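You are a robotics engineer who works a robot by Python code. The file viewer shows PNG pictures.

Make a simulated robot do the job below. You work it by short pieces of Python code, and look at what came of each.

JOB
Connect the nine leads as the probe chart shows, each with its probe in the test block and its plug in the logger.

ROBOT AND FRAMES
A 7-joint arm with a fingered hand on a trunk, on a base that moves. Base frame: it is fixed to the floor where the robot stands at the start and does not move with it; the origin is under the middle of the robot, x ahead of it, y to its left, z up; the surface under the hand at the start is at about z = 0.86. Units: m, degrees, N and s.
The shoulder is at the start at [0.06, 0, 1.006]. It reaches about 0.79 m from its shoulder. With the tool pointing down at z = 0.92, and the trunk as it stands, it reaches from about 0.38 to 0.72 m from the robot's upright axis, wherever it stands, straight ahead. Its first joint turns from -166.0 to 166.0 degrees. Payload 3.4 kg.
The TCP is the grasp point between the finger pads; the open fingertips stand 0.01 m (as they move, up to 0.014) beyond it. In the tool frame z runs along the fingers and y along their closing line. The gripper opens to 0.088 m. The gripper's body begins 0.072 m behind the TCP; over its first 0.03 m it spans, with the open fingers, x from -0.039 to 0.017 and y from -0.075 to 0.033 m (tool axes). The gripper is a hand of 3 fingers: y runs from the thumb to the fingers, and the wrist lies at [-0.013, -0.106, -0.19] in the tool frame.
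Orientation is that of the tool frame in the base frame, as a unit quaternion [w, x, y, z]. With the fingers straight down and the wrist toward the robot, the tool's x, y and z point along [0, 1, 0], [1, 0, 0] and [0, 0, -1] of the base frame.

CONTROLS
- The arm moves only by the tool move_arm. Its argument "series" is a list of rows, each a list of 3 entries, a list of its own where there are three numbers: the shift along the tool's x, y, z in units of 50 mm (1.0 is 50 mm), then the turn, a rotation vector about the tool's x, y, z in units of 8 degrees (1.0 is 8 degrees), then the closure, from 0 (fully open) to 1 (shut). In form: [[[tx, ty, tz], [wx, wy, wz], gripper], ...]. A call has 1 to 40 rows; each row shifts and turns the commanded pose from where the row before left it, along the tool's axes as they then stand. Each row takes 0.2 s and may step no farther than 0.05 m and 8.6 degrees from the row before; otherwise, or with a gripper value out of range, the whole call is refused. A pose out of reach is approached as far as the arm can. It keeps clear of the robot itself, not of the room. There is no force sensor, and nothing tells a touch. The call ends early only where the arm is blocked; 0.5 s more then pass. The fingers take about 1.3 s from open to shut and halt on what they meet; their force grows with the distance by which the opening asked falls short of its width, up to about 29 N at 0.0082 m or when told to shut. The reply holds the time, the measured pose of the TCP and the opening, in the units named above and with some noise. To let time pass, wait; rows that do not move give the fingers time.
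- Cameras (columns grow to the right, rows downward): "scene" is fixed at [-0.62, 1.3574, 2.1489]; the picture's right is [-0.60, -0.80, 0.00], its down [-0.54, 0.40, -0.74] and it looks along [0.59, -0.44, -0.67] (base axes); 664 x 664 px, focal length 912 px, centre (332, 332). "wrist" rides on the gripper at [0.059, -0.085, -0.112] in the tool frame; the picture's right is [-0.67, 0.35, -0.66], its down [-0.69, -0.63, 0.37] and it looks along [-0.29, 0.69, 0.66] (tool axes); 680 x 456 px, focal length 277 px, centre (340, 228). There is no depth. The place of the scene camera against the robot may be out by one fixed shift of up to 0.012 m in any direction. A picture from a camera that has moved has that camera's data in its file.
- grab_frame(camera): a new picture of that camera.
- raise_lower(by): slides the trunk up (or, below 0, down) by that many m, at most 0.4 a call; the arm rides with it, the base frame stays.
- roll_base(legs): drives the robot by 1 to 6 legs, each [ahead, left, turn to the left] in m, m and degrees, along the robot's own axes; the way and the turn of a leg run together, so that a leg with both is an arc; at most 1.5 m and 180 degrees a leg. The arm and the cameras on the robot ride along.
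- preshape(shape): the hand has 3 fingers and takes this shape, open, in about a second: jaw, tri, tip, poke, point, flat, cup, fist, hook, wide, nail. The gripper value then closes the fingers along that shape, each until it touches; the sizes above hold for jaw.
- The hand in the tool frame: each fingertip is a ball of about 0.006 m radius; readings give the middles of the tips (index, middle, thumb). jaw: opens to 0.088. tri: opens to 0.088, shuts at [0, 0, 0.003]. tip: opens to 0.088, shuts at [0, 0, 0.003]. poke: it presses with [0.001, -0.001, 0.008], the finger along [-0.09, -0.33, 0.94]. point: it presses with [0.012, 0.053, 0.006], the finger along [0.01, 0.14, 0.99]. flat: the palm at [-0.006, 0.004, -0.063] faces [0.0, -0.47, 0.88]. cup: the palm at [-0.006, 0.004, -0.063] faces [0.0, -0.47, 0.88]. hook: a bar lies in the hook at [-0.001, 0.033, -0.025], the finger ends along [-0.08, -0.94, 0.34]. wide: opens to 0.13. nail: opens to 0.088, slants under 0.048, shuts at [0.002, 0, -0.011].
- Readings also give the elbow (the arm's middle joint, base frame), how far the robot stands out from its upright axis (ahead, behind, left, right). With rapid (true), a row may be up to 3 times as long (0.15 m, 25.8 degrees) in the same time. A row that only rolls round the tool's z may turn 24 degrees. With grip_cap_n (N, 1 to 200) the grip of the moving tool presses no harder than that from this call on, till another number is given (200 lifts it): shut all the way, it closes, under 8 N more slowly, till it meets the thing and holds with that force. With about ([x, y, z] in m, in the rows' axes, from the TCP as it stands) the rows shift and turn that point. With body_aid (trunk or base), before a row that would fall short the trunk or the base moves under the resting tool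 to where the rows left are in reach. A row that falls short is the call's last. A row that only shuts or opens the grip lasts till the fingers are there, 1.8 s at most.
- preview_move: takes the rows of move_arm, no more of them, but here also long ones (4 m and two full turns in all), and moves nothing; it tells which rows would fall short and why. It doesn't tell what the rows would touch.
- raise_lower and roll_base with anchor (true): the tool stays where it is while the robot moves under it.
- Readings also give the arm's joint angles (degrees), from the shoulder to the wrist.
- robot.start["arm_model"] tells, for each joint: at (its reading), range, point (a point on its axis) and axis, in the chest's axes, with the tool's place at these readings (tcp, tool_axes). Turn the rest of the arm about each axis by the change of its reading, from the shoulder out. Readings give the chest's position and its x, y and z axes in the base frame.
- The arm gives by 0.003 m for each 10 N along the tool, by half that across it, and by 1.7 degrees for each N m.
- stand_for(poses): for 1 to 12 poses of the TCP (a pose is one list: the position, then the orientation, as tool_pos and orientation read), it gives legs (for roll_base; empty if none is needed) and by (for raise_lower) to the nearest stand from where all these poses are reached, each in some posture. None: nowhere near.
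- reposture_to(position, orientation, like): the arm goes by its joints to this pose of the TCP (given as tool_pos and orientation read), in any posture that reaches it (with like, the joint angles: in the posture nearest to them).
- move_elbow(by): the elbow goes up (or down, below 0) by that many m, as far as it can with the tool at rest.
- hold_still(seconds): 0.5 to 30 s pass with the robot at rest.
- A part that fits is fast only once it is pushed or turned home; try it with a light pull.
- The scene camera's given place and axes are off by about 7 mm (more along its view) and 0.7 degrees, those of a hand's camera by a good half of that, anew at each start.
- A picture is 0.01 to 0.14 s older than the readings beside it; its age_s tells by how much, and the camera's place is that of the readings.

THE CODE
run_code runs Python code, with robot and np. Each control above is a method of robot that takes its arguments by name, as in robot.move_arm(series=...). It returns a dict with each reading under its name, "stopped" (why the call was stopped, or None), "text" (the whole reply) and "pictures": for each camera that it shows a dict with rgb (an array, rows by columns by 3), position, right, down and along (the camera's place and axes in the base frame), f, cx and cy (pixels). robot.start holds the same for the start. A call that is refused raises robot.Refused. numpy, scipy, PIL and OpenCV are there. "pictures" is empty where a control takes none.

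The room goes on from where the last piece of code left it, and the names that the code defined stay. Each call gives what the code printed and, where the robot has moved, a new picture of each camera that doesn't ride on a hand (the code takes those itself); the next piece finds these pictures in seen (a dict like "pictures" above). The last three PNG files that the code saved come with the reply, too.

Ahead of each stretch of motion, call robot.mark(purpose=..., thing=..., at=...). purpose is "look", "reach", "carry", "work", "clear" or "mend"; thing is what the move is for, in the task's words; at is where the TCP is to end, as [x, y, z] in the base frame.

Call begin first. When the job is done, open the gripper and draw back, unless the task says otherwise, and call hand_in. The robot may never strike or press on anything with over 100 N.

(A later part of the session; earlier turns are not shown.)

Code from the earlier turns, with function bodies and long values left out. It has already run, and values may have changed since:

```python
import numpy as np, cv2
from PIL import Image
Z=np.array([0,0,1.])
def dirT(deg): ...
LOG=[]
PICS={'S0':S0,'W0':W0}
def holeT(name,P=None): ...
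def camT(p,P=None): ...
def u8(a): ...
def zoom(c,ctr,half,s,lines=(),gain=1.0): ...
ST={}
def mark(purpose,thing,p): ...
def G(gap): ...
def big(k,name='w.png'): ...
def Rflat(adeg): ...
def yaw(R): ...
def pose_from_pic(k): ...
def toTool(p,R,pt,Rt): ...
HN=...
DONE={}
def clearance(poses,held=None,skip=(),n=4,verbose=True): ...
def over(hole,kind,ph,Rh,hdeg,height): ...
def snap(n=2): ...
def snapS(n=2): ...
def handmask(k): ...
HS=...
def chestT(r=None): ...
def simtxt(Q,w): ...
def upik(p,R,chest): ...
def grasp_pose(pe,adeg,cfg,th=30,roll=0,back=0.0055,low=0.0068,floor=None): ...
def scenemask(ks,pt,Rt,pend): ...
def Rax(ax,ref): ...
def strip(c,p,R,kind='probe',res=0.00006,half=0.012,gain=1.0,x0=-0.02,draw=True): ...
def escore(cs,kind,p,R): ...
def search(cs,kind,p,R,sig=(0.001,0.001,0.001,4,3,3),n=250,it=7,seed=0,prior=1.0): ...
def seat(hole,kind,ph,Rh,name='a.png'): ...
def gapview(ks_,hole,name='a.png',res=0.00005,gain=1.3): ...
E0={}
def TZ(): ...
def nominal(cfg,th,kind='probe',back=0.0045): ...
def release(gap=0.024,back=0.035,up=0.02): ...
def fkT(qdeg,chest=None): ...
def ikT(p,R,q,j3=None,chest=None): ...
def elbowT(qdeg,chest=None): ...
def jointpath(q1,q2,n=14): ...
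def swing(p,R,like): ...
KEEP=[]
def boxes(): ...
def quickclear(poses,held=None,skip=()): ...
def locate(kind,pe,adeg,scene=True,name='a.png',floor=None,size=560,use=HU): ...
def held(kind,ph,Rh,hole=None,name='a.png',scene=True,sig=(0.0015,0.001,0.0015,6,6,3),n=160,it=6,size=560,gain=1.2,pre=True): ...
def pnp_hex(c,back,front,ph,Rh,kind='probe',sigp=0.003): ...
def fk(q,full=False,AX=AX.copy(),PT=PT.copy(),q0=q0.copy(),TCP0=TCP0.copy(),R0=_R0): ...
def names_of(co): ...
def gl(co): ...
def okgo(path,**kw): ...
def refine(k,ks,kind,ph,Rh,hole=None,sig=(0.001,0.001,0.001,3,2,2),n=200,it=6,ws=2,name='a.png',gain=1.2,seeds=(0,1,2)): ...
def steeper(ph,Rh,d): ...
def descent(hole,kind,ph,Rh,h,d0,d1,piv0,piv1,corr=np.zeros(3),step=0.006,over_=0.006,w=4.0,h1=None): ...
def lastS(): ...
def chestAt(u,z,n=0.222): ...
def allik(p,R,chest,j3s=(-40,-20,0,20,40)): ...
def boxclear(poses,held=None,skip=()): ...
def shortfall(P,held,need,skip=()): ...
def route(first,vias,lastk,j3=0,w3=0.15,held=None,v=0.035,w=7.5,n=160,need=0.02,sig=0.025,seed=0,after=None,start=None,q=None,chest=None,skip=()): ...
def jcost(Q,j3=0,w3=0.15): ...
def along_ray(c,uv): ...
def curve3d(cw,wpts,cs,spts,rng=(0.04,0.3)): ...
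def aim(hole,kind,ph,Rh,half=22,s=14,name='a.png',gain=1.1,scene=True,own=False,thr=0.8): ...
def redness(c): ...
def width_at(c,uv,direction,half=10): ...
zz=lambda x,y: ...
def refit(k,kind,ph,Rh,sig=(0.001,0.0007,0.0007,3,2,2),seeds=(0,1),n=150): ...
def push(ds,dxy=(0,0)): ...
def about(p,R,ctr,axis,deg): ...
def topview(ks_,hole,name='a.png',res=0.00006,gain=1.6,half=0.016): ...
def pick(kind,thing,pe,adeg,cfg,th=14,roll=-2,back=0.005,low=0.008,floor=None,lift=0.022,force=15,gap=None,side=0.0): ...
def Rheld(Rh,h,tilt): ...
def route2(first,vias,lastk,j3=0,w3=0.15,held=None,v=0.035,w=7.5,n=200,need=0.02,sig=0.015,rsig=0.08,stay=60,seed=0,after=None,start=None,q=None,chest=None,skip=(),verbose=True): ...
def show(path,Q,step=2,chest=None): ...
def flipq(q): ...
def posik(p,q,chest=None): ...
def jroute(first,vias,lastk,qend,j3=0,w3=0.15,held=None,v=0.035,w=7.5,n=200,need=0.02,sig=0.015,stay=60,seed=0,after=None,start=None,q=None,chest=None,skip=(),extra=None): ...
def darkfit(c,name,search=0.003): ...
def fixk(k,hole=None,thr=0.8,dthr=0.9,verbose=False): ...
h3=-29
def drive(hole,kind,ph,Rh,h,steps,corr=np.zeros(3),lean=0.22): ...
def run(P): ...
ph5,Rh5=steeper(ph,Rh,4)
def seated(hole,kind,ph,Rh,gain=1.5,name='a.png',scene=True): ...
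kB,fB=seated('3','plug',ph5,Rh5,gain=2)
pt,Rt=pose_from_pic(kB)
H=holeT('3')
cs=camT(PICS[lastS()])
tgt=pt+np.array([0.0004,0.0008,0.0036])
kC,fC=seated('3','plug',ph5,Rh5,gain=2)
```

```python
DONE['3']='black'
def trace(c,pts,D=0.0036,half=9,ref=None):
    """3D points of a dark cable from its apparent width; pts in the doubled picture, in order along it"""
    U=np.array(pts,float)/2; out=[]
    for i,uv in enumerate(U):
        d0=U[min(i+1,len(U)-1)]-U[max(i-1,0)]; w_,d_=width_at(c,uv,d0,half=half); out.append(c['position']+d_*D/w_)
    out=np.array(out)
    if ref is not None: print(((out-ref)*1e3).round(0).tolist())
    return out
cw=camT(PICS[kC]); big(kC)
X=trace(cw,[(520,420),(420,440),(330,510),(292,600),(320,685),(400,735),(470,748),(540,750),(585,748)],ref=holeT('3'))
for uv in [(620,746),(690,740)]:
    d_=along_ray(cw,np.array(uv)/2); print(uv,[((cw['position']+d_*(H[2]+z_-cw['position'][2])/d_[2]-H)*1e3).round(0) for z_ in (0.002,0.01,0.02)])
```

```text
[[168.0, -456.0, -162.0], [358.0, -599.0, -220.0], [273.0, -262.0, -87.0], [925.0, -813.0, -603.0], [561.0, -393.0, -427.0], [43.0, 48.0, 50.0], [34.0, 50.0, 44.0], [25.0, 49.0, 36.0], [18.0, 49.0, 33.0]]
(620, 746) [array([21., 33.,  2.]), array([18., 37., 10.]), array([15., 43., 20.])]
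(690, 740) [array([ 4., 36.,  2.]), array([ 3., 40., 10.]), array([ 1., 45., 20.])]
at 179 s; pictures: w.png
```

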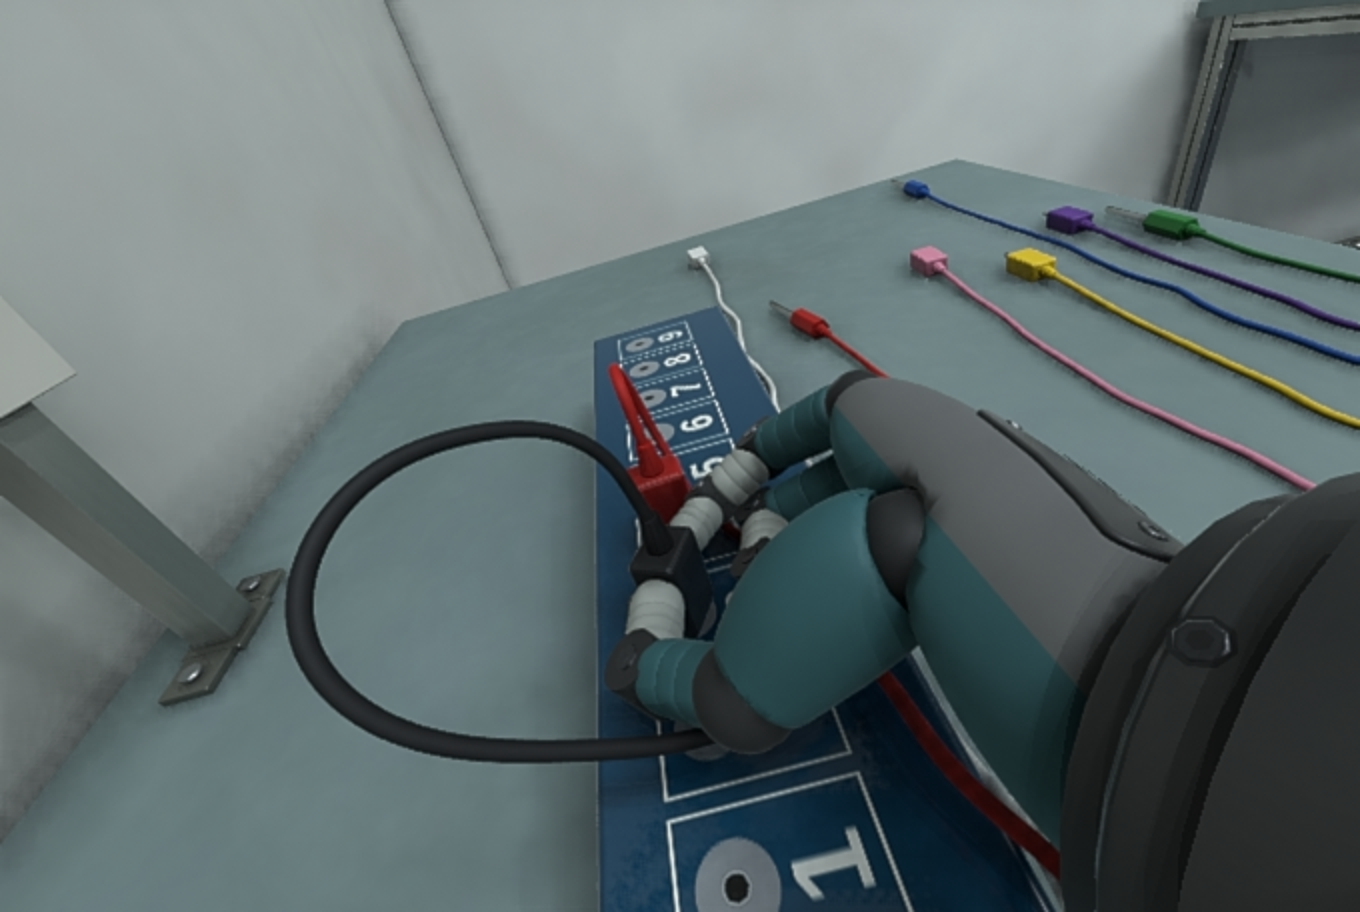

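```python
ST['p']=0.5*(ST['p']+pose_from_pic(kC)[0])
KEEP[:]=[('white arc',np.array([0.755,0.31,0]),np.array([0.795,0.425,0.995])),('orange arc',np.array([0.70,0.375,0]),np.array([0.835,0.44,0.985])),('red loop',np.array([0.805,0.165,0]),np.array([0.83,0.205,0.985])),('black loop',np.array([0.835,0.225,0]),np.array([0.88,0.285,0.99]))]
pe,Re=E0['green plug']; print(pe,yaw(Re)); ade=90.5
pg,Rg=grasp_pose(pe,ade,'D',th=28,roll=1,back=0.004,low=0.008); pre=pg+[0,0,0.028]
qe=upik(pre+[0,0,0.03],Rg,chestT())[0]; print(qe.round(0),upik(pg,Rg,chestT())[0].round(0))
s0=(ST['p']-Z*0.001,ST['R'],G(0.024)); bk=(s0[0]-dirT(h3)*0.034+Z*0.02,s0[1],None)
cands=[jroute([bk],[(np.array([0.72,0.31,1.0]),0.25),(np.array([0.60,0.52,1.0]),0.65)],[(pre+[0.012,-0.02,0.035],Rg,None),(pre,Rg,None)],qe,v=0.04,n=260,need=0.02,start=s0,after=[(pg,Rg,0)],seed=s_,stay=15,sig=0.02) for s_ in (0,1)]
path,Q,c_=min(cands,key=lambda t:t[2]); show(path,Q); clearance(path,n=8)
```

```text
[0.46536797 0.73374797 0.86588488] 93.43532681737392
[-72. -21.   0. 129. -43.  43. 105.] [-72. -17.   0. 136. -54.  35. 119.]
route 23 rows cost 36.1 short 0.0 nudges [[37.0, 26.0, 15.0], [13.0, 18.0, -14.0]]
end [  5. -44.  60. 136.  36.  28.  44.] j1 -3..5 j4 90..141 j5 32..105 j6 -68..40 j7 -4..44 step 10 miss 0 elbow [0.12 0.45 1.08]
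route 23 rows cost 36.9 short 0.0 nudges [[0.0, 2.0, -12.0], [29.0, 19.0, 22.0]]
end [  4. -44.  60. 136.  35.  28.  46.] j1 -2..5 j4 90..143 j5 31..105 j6 -67..40 j7 -4..46 step 12 miss 0 elbow [0.12 0.44 1.08]
[0.814 0.234 0.931] h -29 dip 31 [  3.  23.   6.  90. 104. -66.  -4.] [0.42 0.4  1.11]
[0.78  0.274 0.975] h -22 dip 26 [  1.   9.   7. 103. 101. -63.  -2.] [0.36 0.4  1.13]
[0.772 0.298 0.999] h -10 dip 19 [  2.  -1.   7. 115.  89. -51.   7.] [0.31 0.4  1.14]
[0.762 0.325 1.014] h 3 dip 14 [  3. -10.   6. 125.  70. -39.  19.] [0.27 0.4  1.14]
[0.737 0.369 1.013] h 17 dip 15 [  1. -19.   3. 134.  54. -27.  28.] [0.23 0.4  1.14]
[0.703 0.418 1.008] h 31 dip 20 [ -3. -29.  -0. 139.  46. -12.  28.] [0.19 0.4  1.12]
[0.665 0.469 1.   ] h 45 dip 27 [ -1. -37.   3. 141.  45.   5.  24.] [0.15 0.4  1.11]
[0.62  0.529 0.988] h 58 dip 35 [  2. -43.  10. 141.  41.  19.  26.] [0.13 0.41 1.09]
[0.573 0.589 0.975] h 68 dip 45 [  2. -47.  20. 139.  37.  30.  30.] [0.12 0.42 1.08]
[0.527 0.648 0.957] h 79 dip 55 [  1. -47.  31. 135.  33.  38.  33.] [0.11 0.42 1.08]
[0.483 0.706 0.927] h 88 dip 62 [  3. -46.  45. 131.  32.  40.  39.] [0.11 0.43 1.08]
[0.466 0.734 0.885] h 89 dip 62 [  5. -46.  56. 133.  35.  34.  44.] [0.11 0.44 1.07]
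clear: white arc -34mm flange@0, orange arc -28mm flange2@0, in 3 -5mm itip@0, black loop -1mm tip_@0, tail 3 2mm itip@0, red loop 5mm idip@0, in 4 7mm idip@0, logger 15mm mpip@0
at 179 s; pictures: none, as the robot has not moved
```

```python
ex=lambda P,Q: 0.5*max(0,-25-Q[:,1].min())
cands=[]
for vs in ([(np.array([0.74,0.33,1.01]),0.2),(np.array([0.70,0.52,1.0]),0.5),(np.array([0.58,0.68,0.96]),0.8)],[(np.array([0.72,0.33,0.99]),0.3),(np.array([0.66,0.52,0.96]),0.62),(np.array([0.56,0.68,0.94]),0.85)]):
    for s_ in (0,1): cands.append(jroute([bk],vs,[(pre+[0.015,-0.008,0.028],Rg,None),(pre,Rg,None)],qe,v=0.04,n=260,need=0.02,start=s0,after=[(pg,Rg,0)],seed=s_,stay=8,sig=0.02,extra=ex,w3=0.2))
path,Q,c_=min(cands,key=lambda t:t[2]); show(path,Q); clearance(path,n=8)
```

```text
route 28 rows cost 39.5 short 0.0 nudges [[1.0, -1.0, 21.0], [-16.0, 95.0, 5.0], [1.0, -4.0, 4.0]]
end [-58. -18.  13. 136. -48.  32. 115.] j1 -62..3 j4 90..139 j5 -48..105 j6 -68..48 j7 -4..115 step 11 miss 0 elbow [0.25 0.37 1.14]
route 28 rows cost 37.4 short 0.0 nudges [[-3.0, 20.0, 1.0], [48.0, 1.0, 43.0], [-5.0, -7.0, -46.0]]
end [-58. -18.  13. 136. -48.  32. 115.] j1 -63..3 j4 90..136 j5 -48..105 j6 -68..38 j7 -4..115 step 13 miss 0 elbow [0.25 0.37 1.14]
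route 27 rows cost 39.0 short 0.0 nudges [[51.0, -8.0, 50.0], [97.0, -29.0, 53.0], [57.0, -52.0, 3.0]]
end [-51. -18.  19. 136. -45.  31. 113.] j1 -58..3 j4 90..136 j5 -45..105 j6 -68..37 j7 -5..113 step 13 miss 0 elbow [0.24 0.37 1.14]
route 26 rows cost 35.1 short 0.0 nudges [[43.0, -6.0, 36.0], [23.0, 76.0, 29.0], [-22.0, 11.0, -14.0]]
end [-59. -18.  11. 136. -49.  32. 116.] j1 -63..3 j4 90..138 j5 -49..105 j6 -68..38 j7 -4..116 step 13 miss 0 elbow [0.25 0.36 1.14]
[0.791 0.254 0.954] h -28 dip 30 [  2.  16.   7.  95. 105. -68.  -4.] [0.39 0.4  1.12]
[0.778 0.278 0.991] h -17 dip 19 [  1.   5.   7. 109.  94. -58.   7.] [0.34 0.4  1.14]
[0.773 0.295 1.013] h -6 dip 10 [  2.  -3.   6. 119.  77. -49.  23.] [0.3  0.4  1.14]
[0.764 0.32  1.026] h 6 dip 3 [  3.  -9.   4. 128.  52. -42.  43.] [0.28 0.4  1.14]
[0.75  0.367 1.024] h 19 dip 4 [  2. -14.   2. 135.  30. -37.  56.] [0.25 0.4  1.14]
[0.739 0.422 1.019] h 32 dip 8 [ -3. -18.  -2. 138.  11. -31.  65.] [0.24 0.4  1.14]
[0.725 0.481 1.011] h 44 dip 15 [-10. -20.  -6. 137.  -7. -24.  73.] [0.23 0.39 1.14]
[0.707 0.542 1.001] h 55 dip 24 [-22. -21. -11. 134. -24. -15.  81.] [0.23 0.37 1.13]
[0.677 0.604 0.986] h 65 dip 35 [-41. -22. -18. 131. -37.  -1.  86.] [0.24 0.35 1.13]
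[0.626 0.642 0.961] h 75 dip 48 [-57. -25. -20. 128. -36.  18.  82.] [0.25 0.33 1.13]
[0.563 0.677 0.934] h 87 dip 58 [-62. -24. -13. 127. -33.  33.  82.] [0.26 0.33 1.13]
[0.497 0.717 0.919] h 89 dip 62 [-63. -23.   0. 129. -37.  38.  95.] [0.25 0.34 1.13]
[0.466 0.734 0.885] h 89 dip 62 [-62. -20.   9. 133. -43.  37. 108.] [0.25 0.35 1.14]
clear: white arc -34mm flange@0, orange arc -28mm flange2@0, in 3 -5mm itip@0, black loop -1mm tip_@0, tail 3 2mm itip@0, red loop 5mm idip@0, in 4 7mm idip@0, logger 15mm mpip@0
at 179 s; pictures: none, as the robot has not moved
```

```python
mark('clear','black plug',path[1][0])
okgo([s0]+path[:2],fuse=0)
mark('reach','green plug',pre)
okgo(path[2:])
k,pe1,ad1=locate('plug',pe,ade)
big(k); cs=camT(PICS[snapS(8)])
Image.fromarray(zoom(cs,np.array([275,315.]),80,7,(),1.2)).save('s.png')
```

```text
rows 3 err mm [-1.  -1.8  0.6] deg [-0.07 -0.06  0.19] t 180.4 stopped None tcpT [0.7895 0.2511 0.9555] gap 0.0254 q [2.4, 16.2, 6.5, 95.5, 104.9, -67.1, -4.4] baseT [0.222 0.398] 0.2 chest z 0.8792
rows 24 err mm [-3.4 -1.9  1.5] deg [ 0.02 -0.05 -0.02] t 186.2 stopped None tcpT [0.4622 0.7318 0.8873] gap 0.0252 q [-58.8, -21.2, 11.2, 133.2, -40.7, 36.5, 106.2] baseT [0.222 0.398] 0.2 chest z 0.8783
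W79 rings 5 pic-cmd [-2.2 -0.1  1.3] end [0.4655 0.7339 0.8656] 90.2 moved [0.1 0.1] -0.3 score 59
at 186 s; pictures: scene, a.png, w.png, s.png
```

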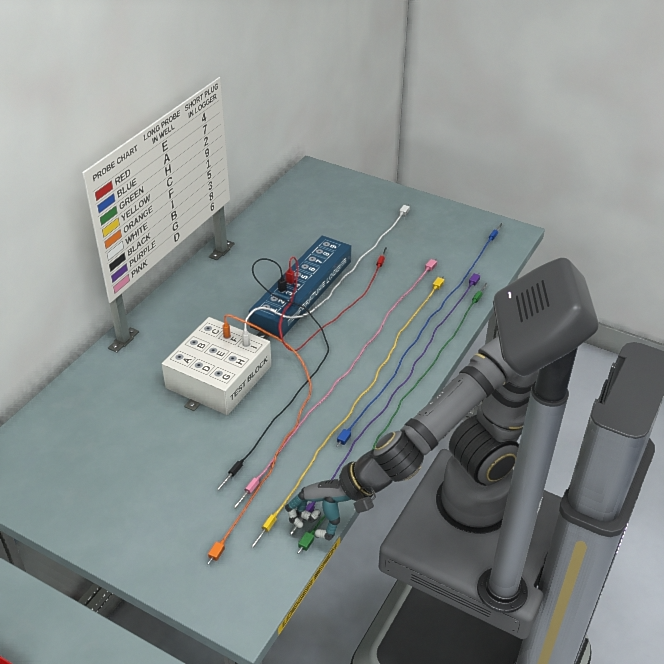

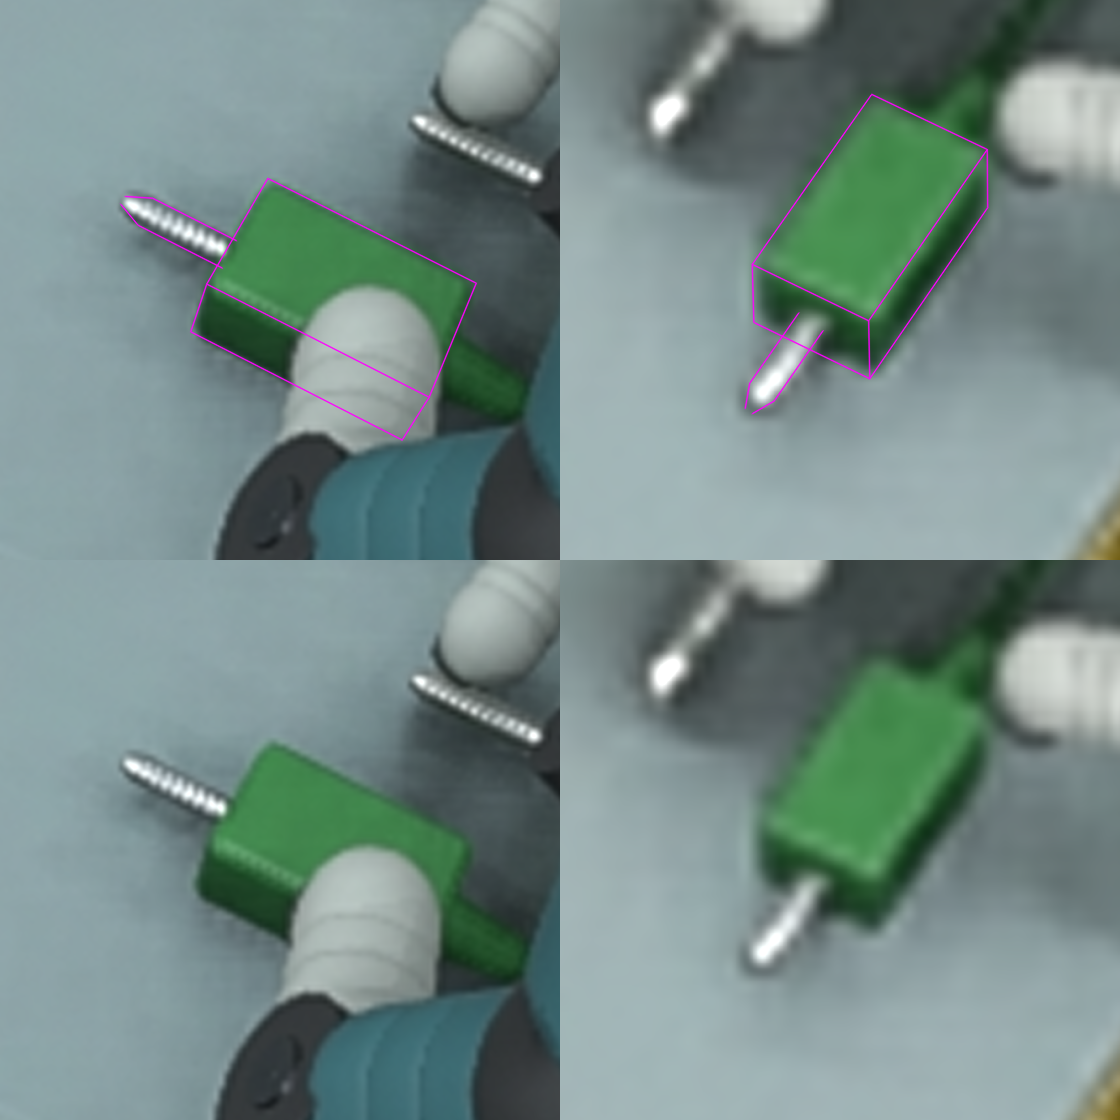

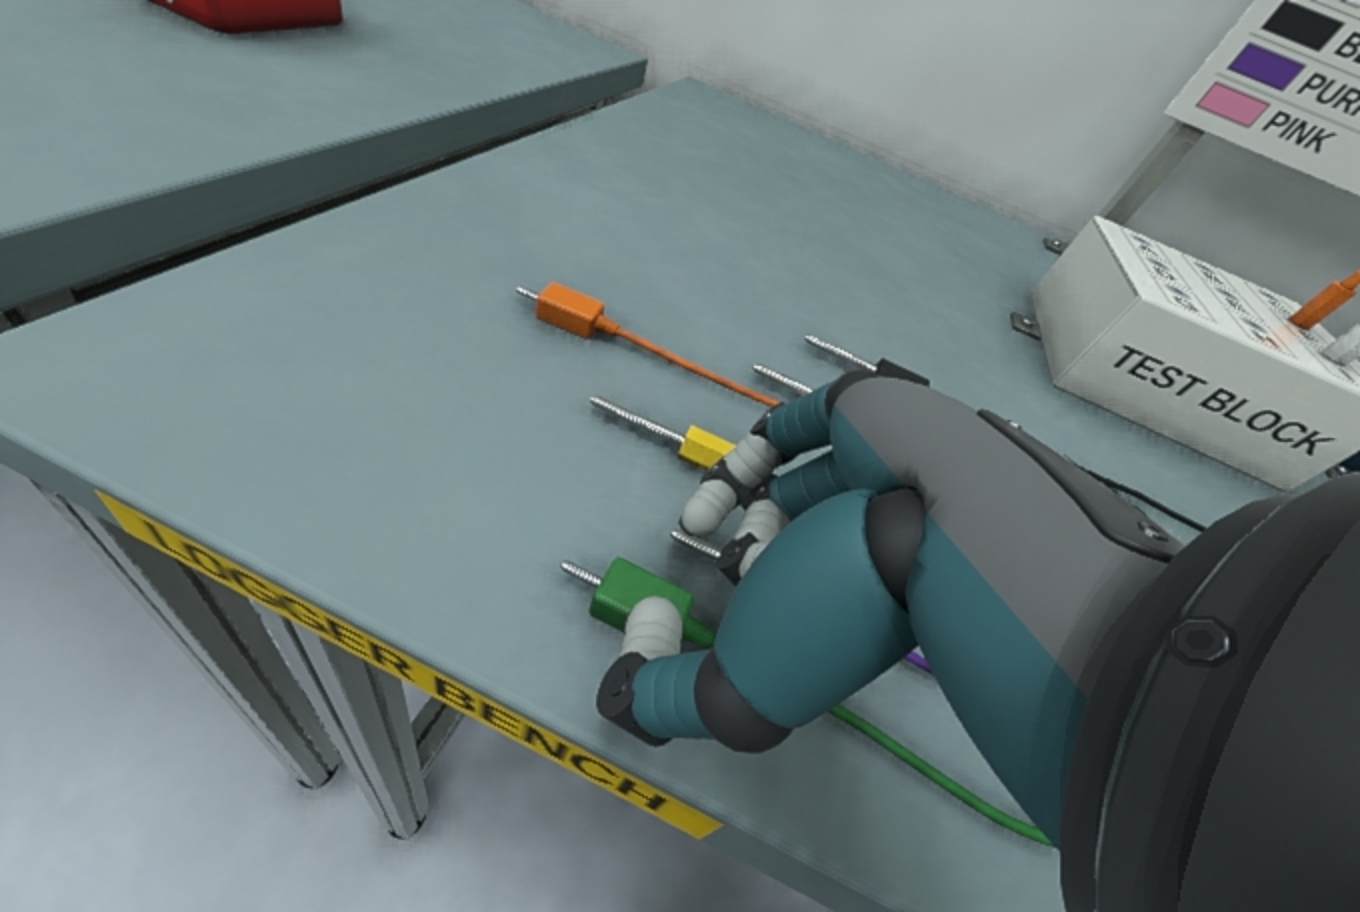

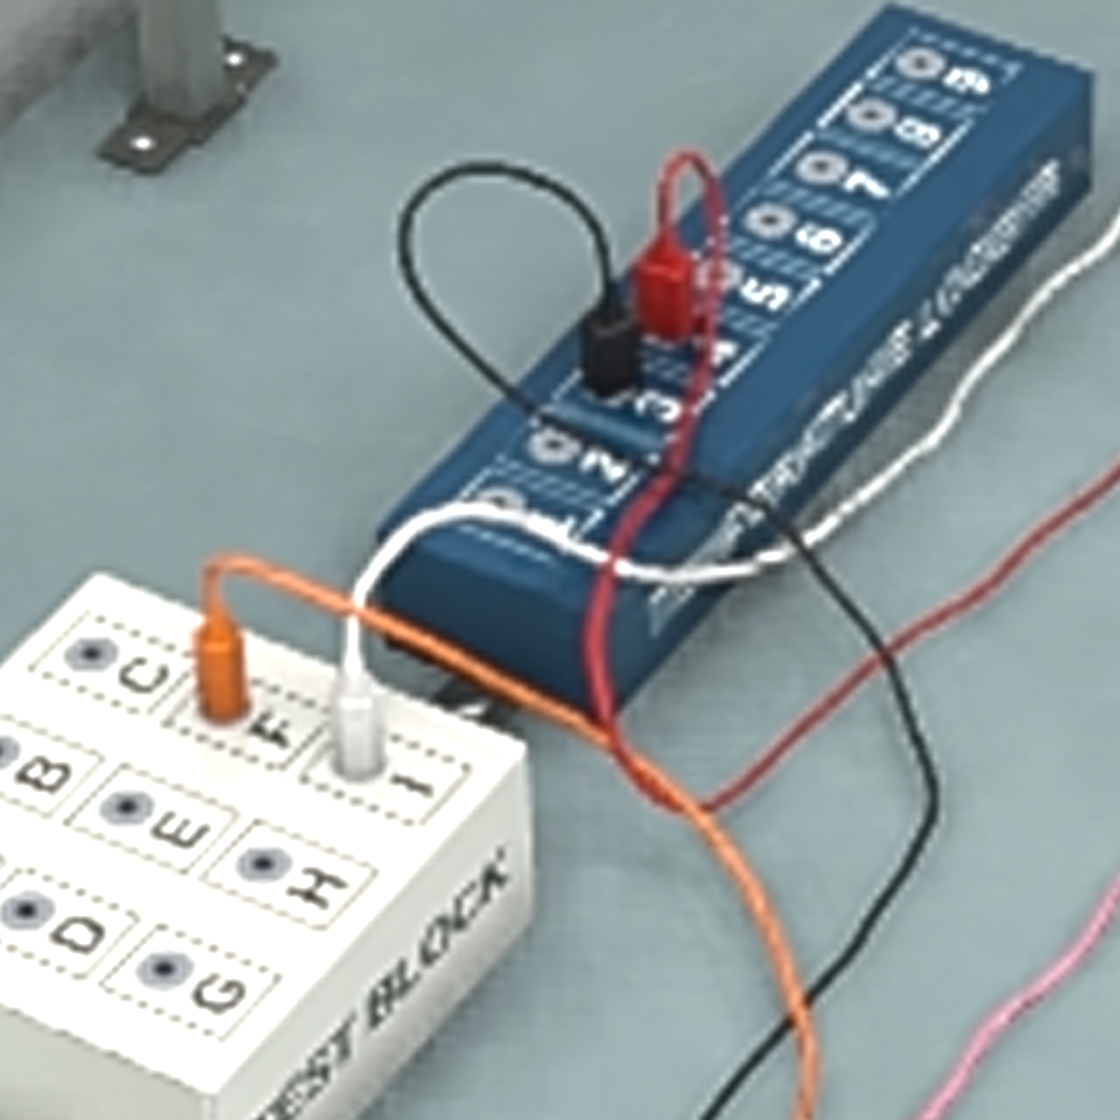

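```python
import inspect
k=snap(3); ks=snapS(4)
Image.fromarray(PICS[ks]['rgb'].astype(np.uint8)).resize((1328,1328),Image.LANCZOS).save('s.png')
Image.fromarray(PICS[k]['rgb'].astype(np.uint8)).resize((1360,912),Image.LANCZOS).save('w.png')
```

```text
at 186 s; pictures: s.png, w.png
```

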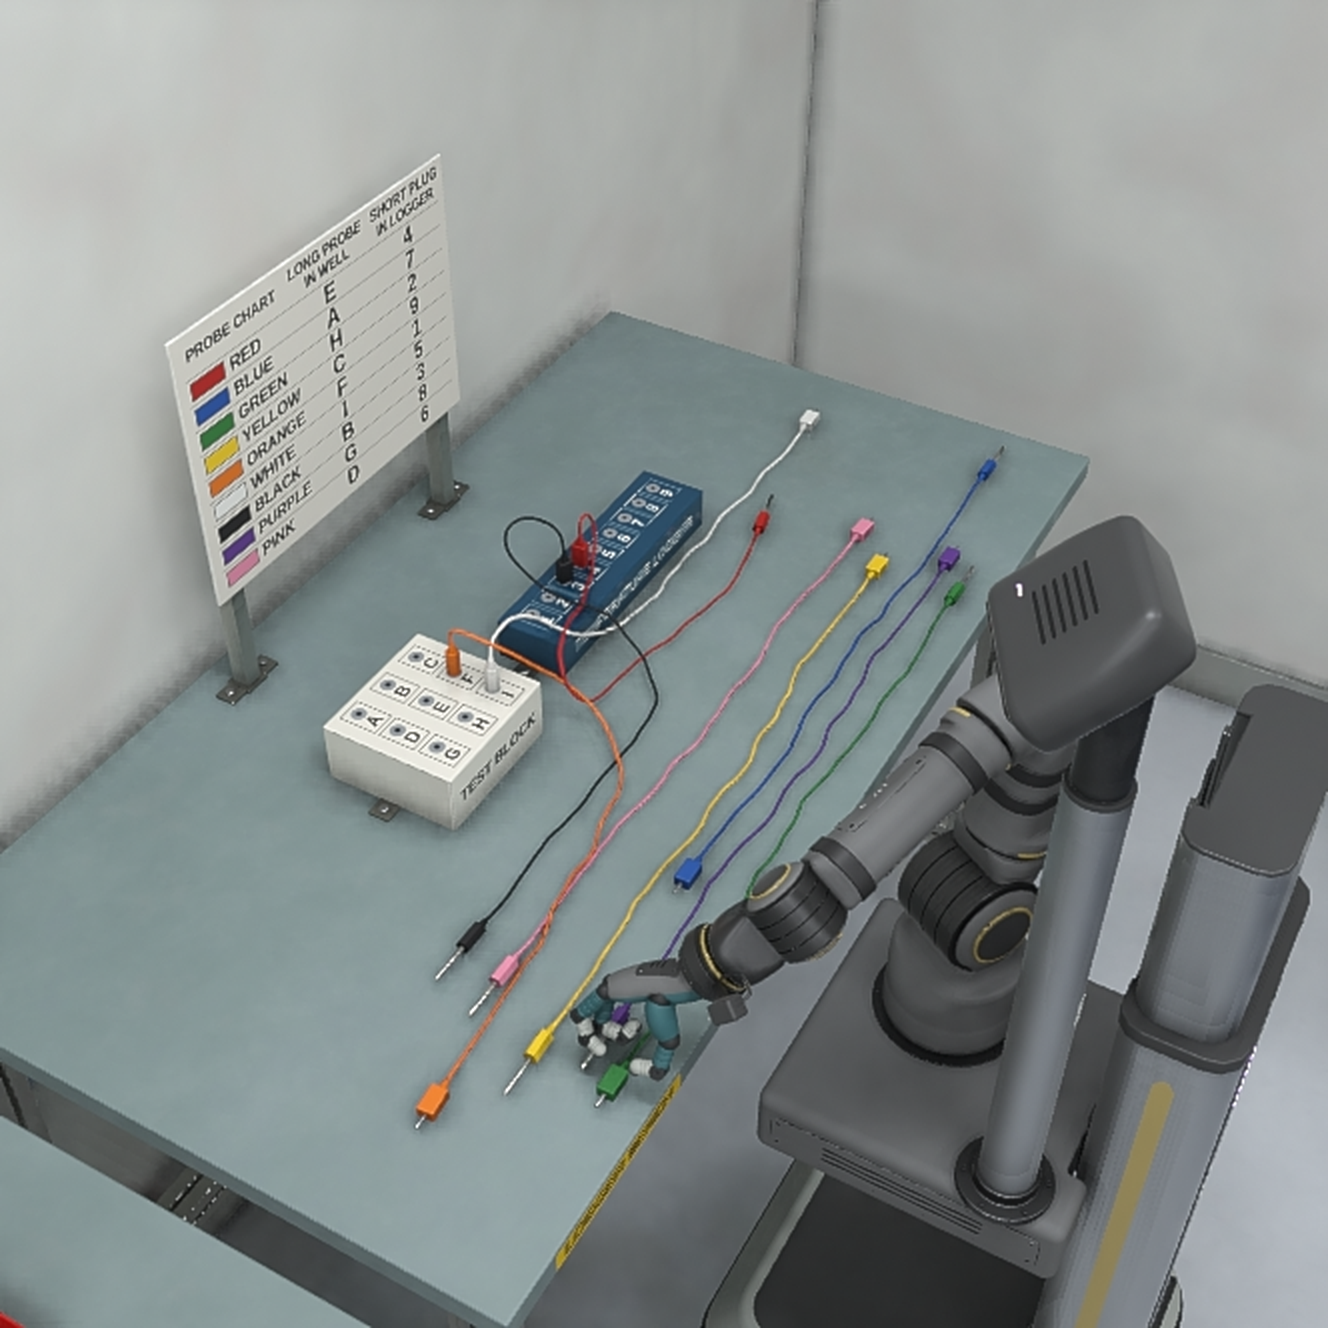

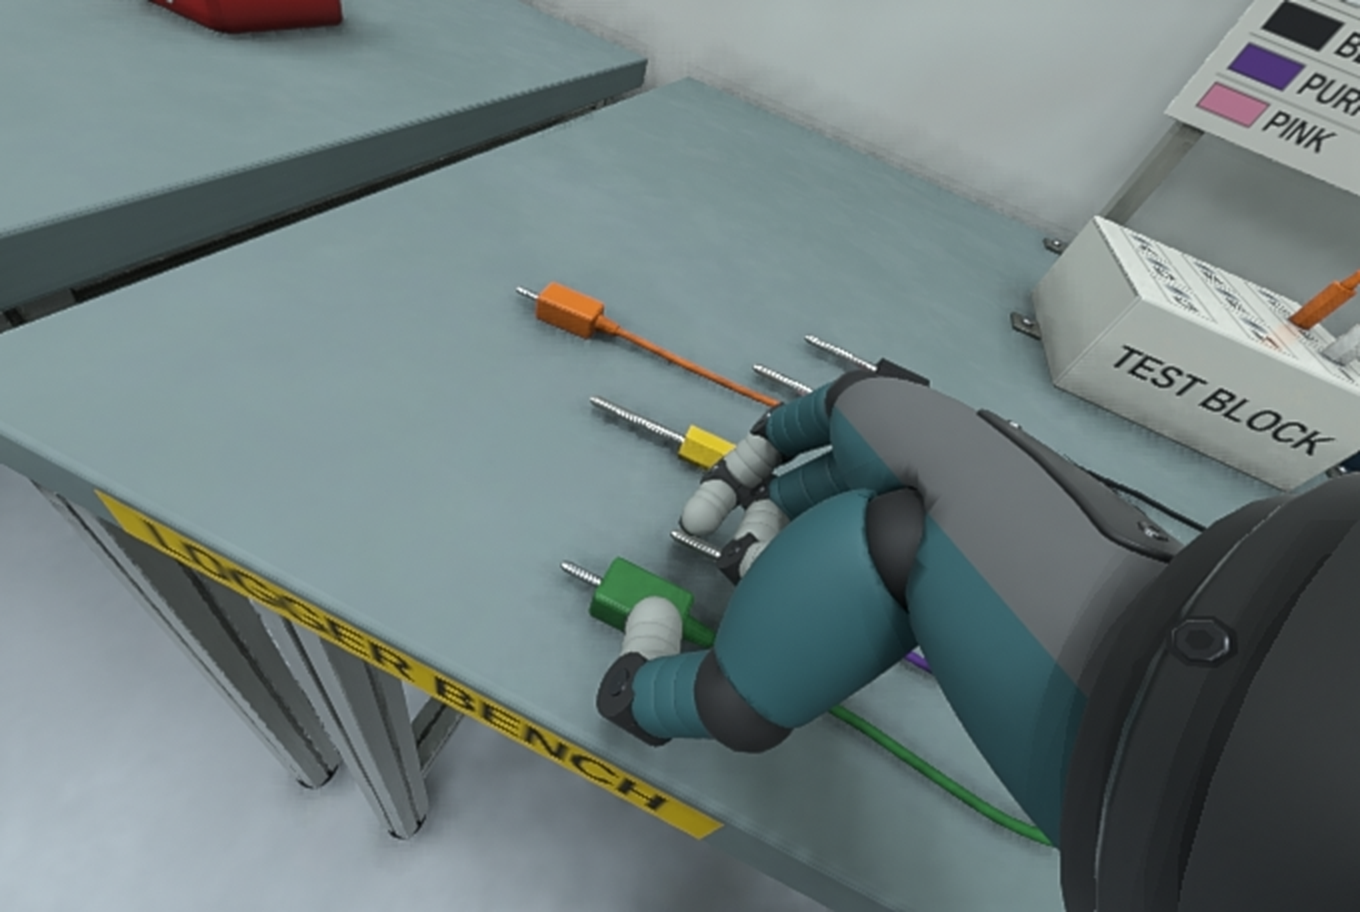

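```python
res=pick('plug','green plug',pe1,ad1,'D',th=28,roll=1,back=0.004,low=0.008,force=20,lift=0.025,gap=0.022,side=-0.0012)
if res:
    pg,Rg=res; ph,Rh=toTool(pe1,Rflat(ad1),pg,Rg); print((ph*1e3).round(1),Rh[:,0].round(3))
    k,ks,ph,Rh=held('plug',ph,Rh); big(k)
```

```text
rows 5 err mm [ 0.8 -1.4  0.5] deg [ 0.02 -0.16  0.33] t 188.6 stopped None tcpT [0.466  0.7322 0.8585] gap 0.0142 q [-55.4, -18.6, 14.0, 136.6, -46.3, 31.5, 113.0] baseT [0.222 0.398] 0.2 chest z 0.8784
shut: [[0.0026, 0.0119, -0.0114], [-0.0071, -0.0023, -0.044], [0.002, -0.0144, -0.0122]]
rows 5 err mm [ 0.8  0.1 -0.7] deg [ 0.08 -0.01  0.32] t 190.2 stopped None tcpT [0.4652 0.7333 0.8822] gap 0.0128 q [-60.1, -20.1, 9.7, 133.4, -42.7, 35.7, 107.9] baseT [0.222 0.398] 0.2 chest z 0.8788
lifted: [[0.0022, 0.0106, -0.0106], [-0.0068, -0.0014, -0.049], [0.0019, -0.0138, -0.0117]]
[ 3.6  0.7 -7.3] [0.883 0.    0.469]
  in hand [ 4.2 -1.  -7.5] [ 0.883 -0.049  0.467] tip [28.9 -2.4  5.5] score 187
  in hand [ 4.2 -1.3 -8. ] [ 0.87  -0.031  0.491] tip [28.5 -2.2  5.8] score 187
W81 S59 rings 0 pic-cmd [ 0.7  0.4 -0.6] axis [-0.039  0.999 -0.023]
at 190 s; pictures: scene, a.png, w.png
```

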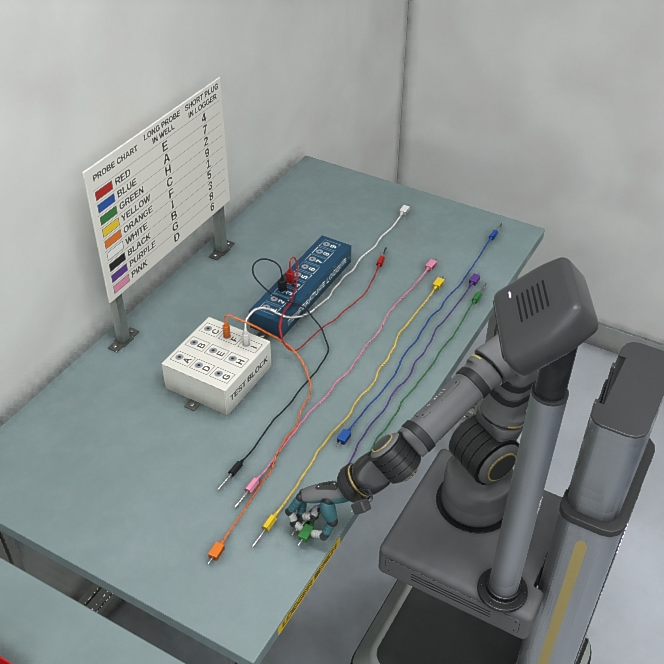

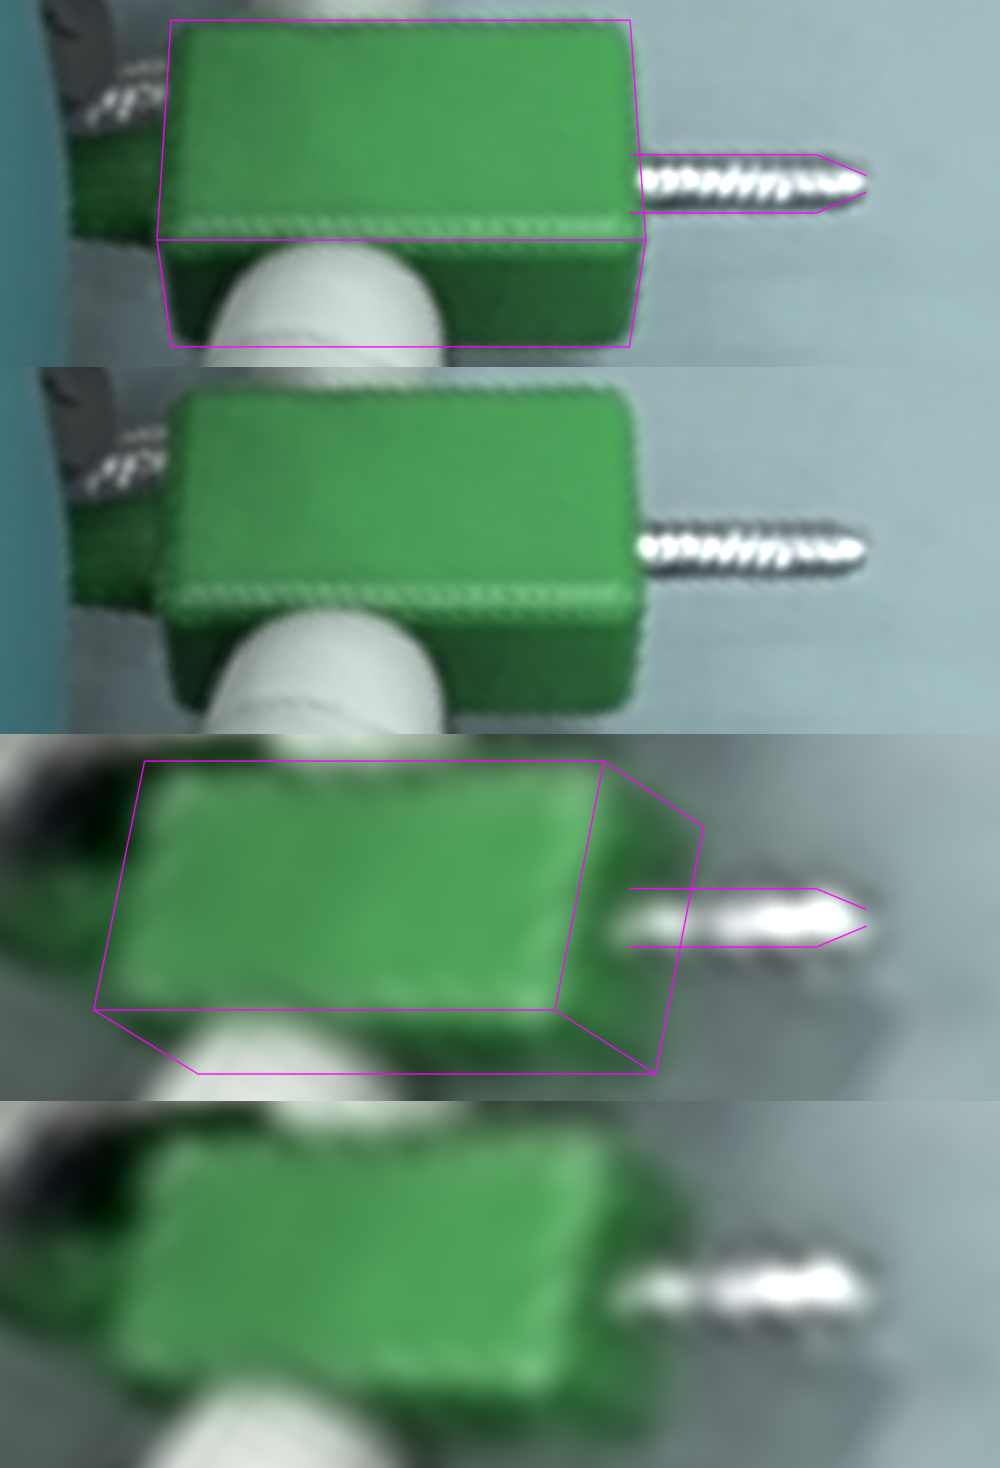

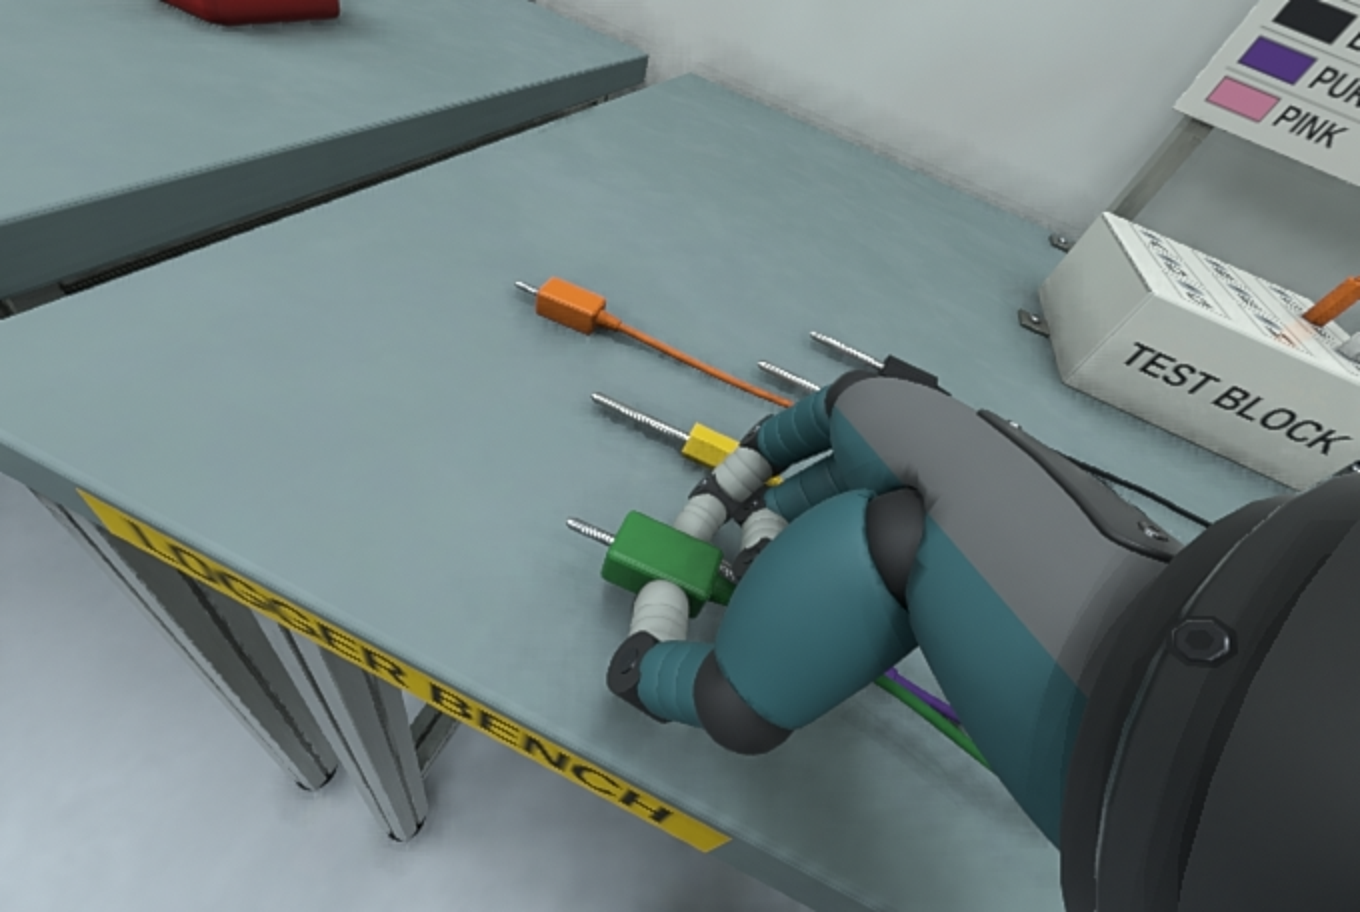

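```python
for L in LOG[-22:]:
    if 'cmd' in L:
        p,R=L['cmd']; print(p.round(3),'h',round(np.degrees(np.arctan2(R[1,2],R[0,2]))),'dip',round(np.degrees(np.arcsin(-R[2,2]))),'xz',R[2,0].round(2))
```

```text
[0.813 0.223 0.935] h -64 dip 26 xz -0.9
[ 0.652 -0.081  0.885] h -94 dip 62 xz -0.47
[ 0.655 -0.08   0.857] h -96 dip 62 xz -0.47
[ 0.655 -0.08   0.882] h -96 dip 62 xz -0.47
[0.829 0.228 0.946] h -31 dip 29 xz 0.87
[0.829 0.228 0.94 ] h -29 dip 27 xz 0.89
[0.829 0.228 0.932] h -29 dip 27 xz 0.89
[0.791 0.254 0.954] h -28 dip 30 xz 0.87
[0.466 0.734 0.885] h 89 dip 62 xz 0.47
[0.465 0.734 0.857] h 88 dip 62 xz 0.47
[0.465 0.734 0.882] h 88 dip 62 xz 0.47
at 190 s; pictures: none, as the robot has not moved
```

```python
HELD=('plug',ph,Rh)
for h_ in (-35,-45,-55,-65):
    p_,R_=over('2','plug',ph,Rh,h_,-0.014); q_,m_=upik(p_,R_,chestT()); print(h_,q_.round(0),round(m_,4),end=' '); clearance([(p_,R_,1)],HELD,n=5)
h=-48
pH,RH=over('2','plug',ph,Rh,h,0.034)
vias=[(np.array([0.49,0.68,0.965]),Rheld(Rh,-90,62)),(np.array([0.555,0.56,1.04]),Rheld(Rh,-78,28)),(np.array([0.67,0.41,1.075]),Rheld(Rh,-62,8)),(np.array([0.785,0.285,1.045]),Rheld(Rh,-50,0))]
path,Q,c=route2([(ST['p']+[0,-0.002,0.015],ST['R'],None)],vias,[(pH+[0,0,0.025],RH,None),(pH,RH,None)],held=HELD,n=120)
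show(path,Q); clearance(path,HELD,n=6)
```

```text
-35 [  21.   12.    0.  104.   93.   24. -173.] 0 clear: white arc -10mm palm@0, black loop -5mm idip@0, logger -2mm body@0, in 3 7mm ttip@0, tail 3 14mm ttip@0
-45 [ 16.  10.   0. 106. 108.  11. 177.] 0 clear: white arc -17mm palm@0, black loop -8mm idip@0, logger -2mm body@0, in 3 9mm ttip@0, tail 3 16mm ttip@0
-55 [  11.   10.    0.  105. -141.    5.   72.] 0 clear: white arc -23mm heel@0, black loop -8mm idip@0, logger -2mm body@0, in 3 11mm ttip@0, tail 3 18mm ttip@0
-65 [  7.  12.   0. 103. -98.  17.  35.] 0 clear: white arc -25mm heel@0, black loop -8mm mpip@0, logger -2mm body@0, orange arc 3mm flange2@0, in 3 13mm ttip@0
route 24 rows cost 52.5 short 3.1 nudges [[4.0, 0.0, -3.0], [0.0, -4.0, 1.0], [-4.0, 0.0, 3.0], [-5.0, -8.0, 8.0]] [ 8.  4.  5. 10.]
end [-100.  -23. -101.  100.  -75.   14.  -15.] j1 -100..-56 j4 96..132 j5 -75..-32 j6 14..89 j7 -30..105 step 13 miss 0 elbow [0.33 0.3  1.12]
[0.471 0.719 0.924] h 90 dip 68 [-64. -22.   5. 126. -35.  47.  92.] [0.25 0.34 1.13]
[0.486 0.694 0.949] h 95 dip 82 [-65. -18.   1. 115. -32.  62.  74.] [0.26 0.36 1.14]
[0.505 0.656 0.982] h -82 dip 83 [-65. -14.   0. 105. -36.  76.  61.] [0.27 0.37 1.14]
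[0.528 0.607 1.016] h -80 dip 68 [-63. -13.  -1.  99. -43.  87.  49.] [0.27 0.38 1.14]
[0.558 0.55  1.043] h -75 dip 56 [-61. -16.  -3. 101. -53.  88.  38.] [0.26 0.37 1.14]
[0.597 0.496 1.062] h -67 dip 48 [-58. -22.  -8. 106. -60.  79.  26.] [0.25 0.34 1.13]
[0.64  0.442 1.075] h -60 dip 40 [-57. -27. -17. 109. -65.  66.  12.] [0.24 0.32 1.13]
[0.683 0.388 1.077] h -54 dip 34 [-56. -30. -28. 112. -69.  51.  -0.] [0.24 0.3  1.12]
[0.725 0.332 1.071] h -46 dip 29 [-58. -33. -42. 112. -71.  34. -13.] [0.24 0.29 1.11]
[0.772 0.283 1.057] h -40 dip 25 [-70. -35. -63. 107. -69.  22. -28.] [0.26 0.26 1.1 ]
[0.823 0.261 1.017] h -46 dip 29 [-93. -29. -88.  96. -68.  21. -28.] [0.32 0.28 1.11]
[0.83  0.259 0.971] h -48 dip 29 [-100.  -23. -101.  100.  -75.   14.  -15.] [0.33 0.3  1.12]
clear: black loop -8mm idip@23, white arc -1mm palm@23, in 3 22mm pin@23, tail 3 23mm body@23, table 29mm body@0, logger 34mm pin@23
at 190 s; pictures: none, as the robot has not moved
```

```python
h=-35
pH,RH=over('2','plug',ph,Rh,h,0.034)
qe=flipq(upik(pH,RH,chestT())[0]); print(qe.round(0))
vias=[(np.array([0.50,0.665,0.975]),0.15),(np.array([0.575,0.54,1.045]),0.38),(np.array([0.68,0.40,1.075]),0.66),(np.array([0.785,0.285,1.045]),0.92)]
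best=None
for seed in (0,1):
    r_=jroute([(ST['p']+[0,-0.002,0.015],ST['R'],None)],vias,[(pH+[0,0,0.025],RH,None),(pH,RH,None)],qe,held=HELD,n=150,seed=seed,after=[(over('2','plug',ph,Rh,h,-0.014))+(1.0,)])
    if best is None or r_[2]<best[2]: best=r_
path,Q,c=best
show(path,Q[:len(path)]); clearance(path,HELD,n=6)
```

```text
[  21.    9.    0.   98. -105.  -25.   27.]
route 24 rows cost 48.7 short 4.9 nudges [[-4.0, 0.0, 11.0], [22.0, 17.0, 15.0], [0.0, -9.0, 11.0], [34.0, 0.0, -2.0]]
end [ -3.  13. -27. 104. -84. -29.   7.] j1 -61..-3 j4 94..141 j5 -113..-40 j6 -29..39 j7 7..105 step 17 miss 0 elbow [0.37 0.39 1.13]
route 24 rows cost 43.6 short 4.6 nudges [[0.0, 0.0, -2.0], [0.0, -2.0, 0.0], [0.0, 0.0, 0.0], [-1.0, 0.0, 0.0]]
end [-14.  15. -39. 104. -82. -31.   8.] j1 -62..-14 j4 96..145 j5 -109..-40 j6 -32..42 j7 8..105 step 16 miss 0 elbow [0.38 0.4  1.12]
[0.472 0.716 0.928] h 81 dip 62 [-62. -26.   7. 131. -41.  41. 100.] [0.24 0.33 1.13]
[0.497 0.67  0.969] h 56 dip 60 [-58. -37.   7. 136. -51.  42.  94.] [0.21 0.29 1.11]
[0.526 0.619 1.006] h 35 dip 54 [-54. -47.   5. 140. -62.  40.  87.] [0.18 0.27 1.08]
[0.558 0.564 1.035] h 20 dip 45 [-48. -54.  -0. 144. -75.  33.  83.] [0.15 0.26 1.06]
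[0.595 0.508 1.054] h 11 dip 40 [-43. -55.  -8. 144. -88.  26.  80.] [0.14 0.27 1.06]
[0.637 0.454 1.068] h 0 dip 39 [-40. -50. -16. 138. -93.  23.  73.] [0.15 0.28 1.07]
[0.68  0.4   1.075] h -13 dip 39 [-38. -42. -24. 130. -98.  20.  66.] [0.17 0.3  1.09]
[0.717 0.354 1.071] h -25 dip 36 [ -36.  -33.  -31.  124. -103.   13.   56.] [0.2  0.32 1.11]
[0.743 0.323 1.063] h -31 dip 31 [ -31.  -24.  -34.  118. -102.    2.   43.] [0.22 0.34 1.13]
[0.773 0.293 1.05 ] h -35 dip 27 [ -23.  -13.  -36.  110. -107.  -12.   38.] [0.26 0.37 1.14]
[0.822 0.265 1.016] h -35 dip 29 [ -19.    7.  -43.   96. -108.  -30.   36.] [0.34 0.4  1.13]
[0.831 0.26  0.971] h -35 dip 29 [-16.  12. -42.  98. -97. -31.  24.] [0.36 0.4  1.13]
clear: black loop -5mm idip@23, white arc 1mm palm@23, in 3 22mm pin@23, tail 3 23mm body@23, table 29mm body@0, red loop 31mm tip_@23
at 190 s; pictures: none, as the robot has not moved
```

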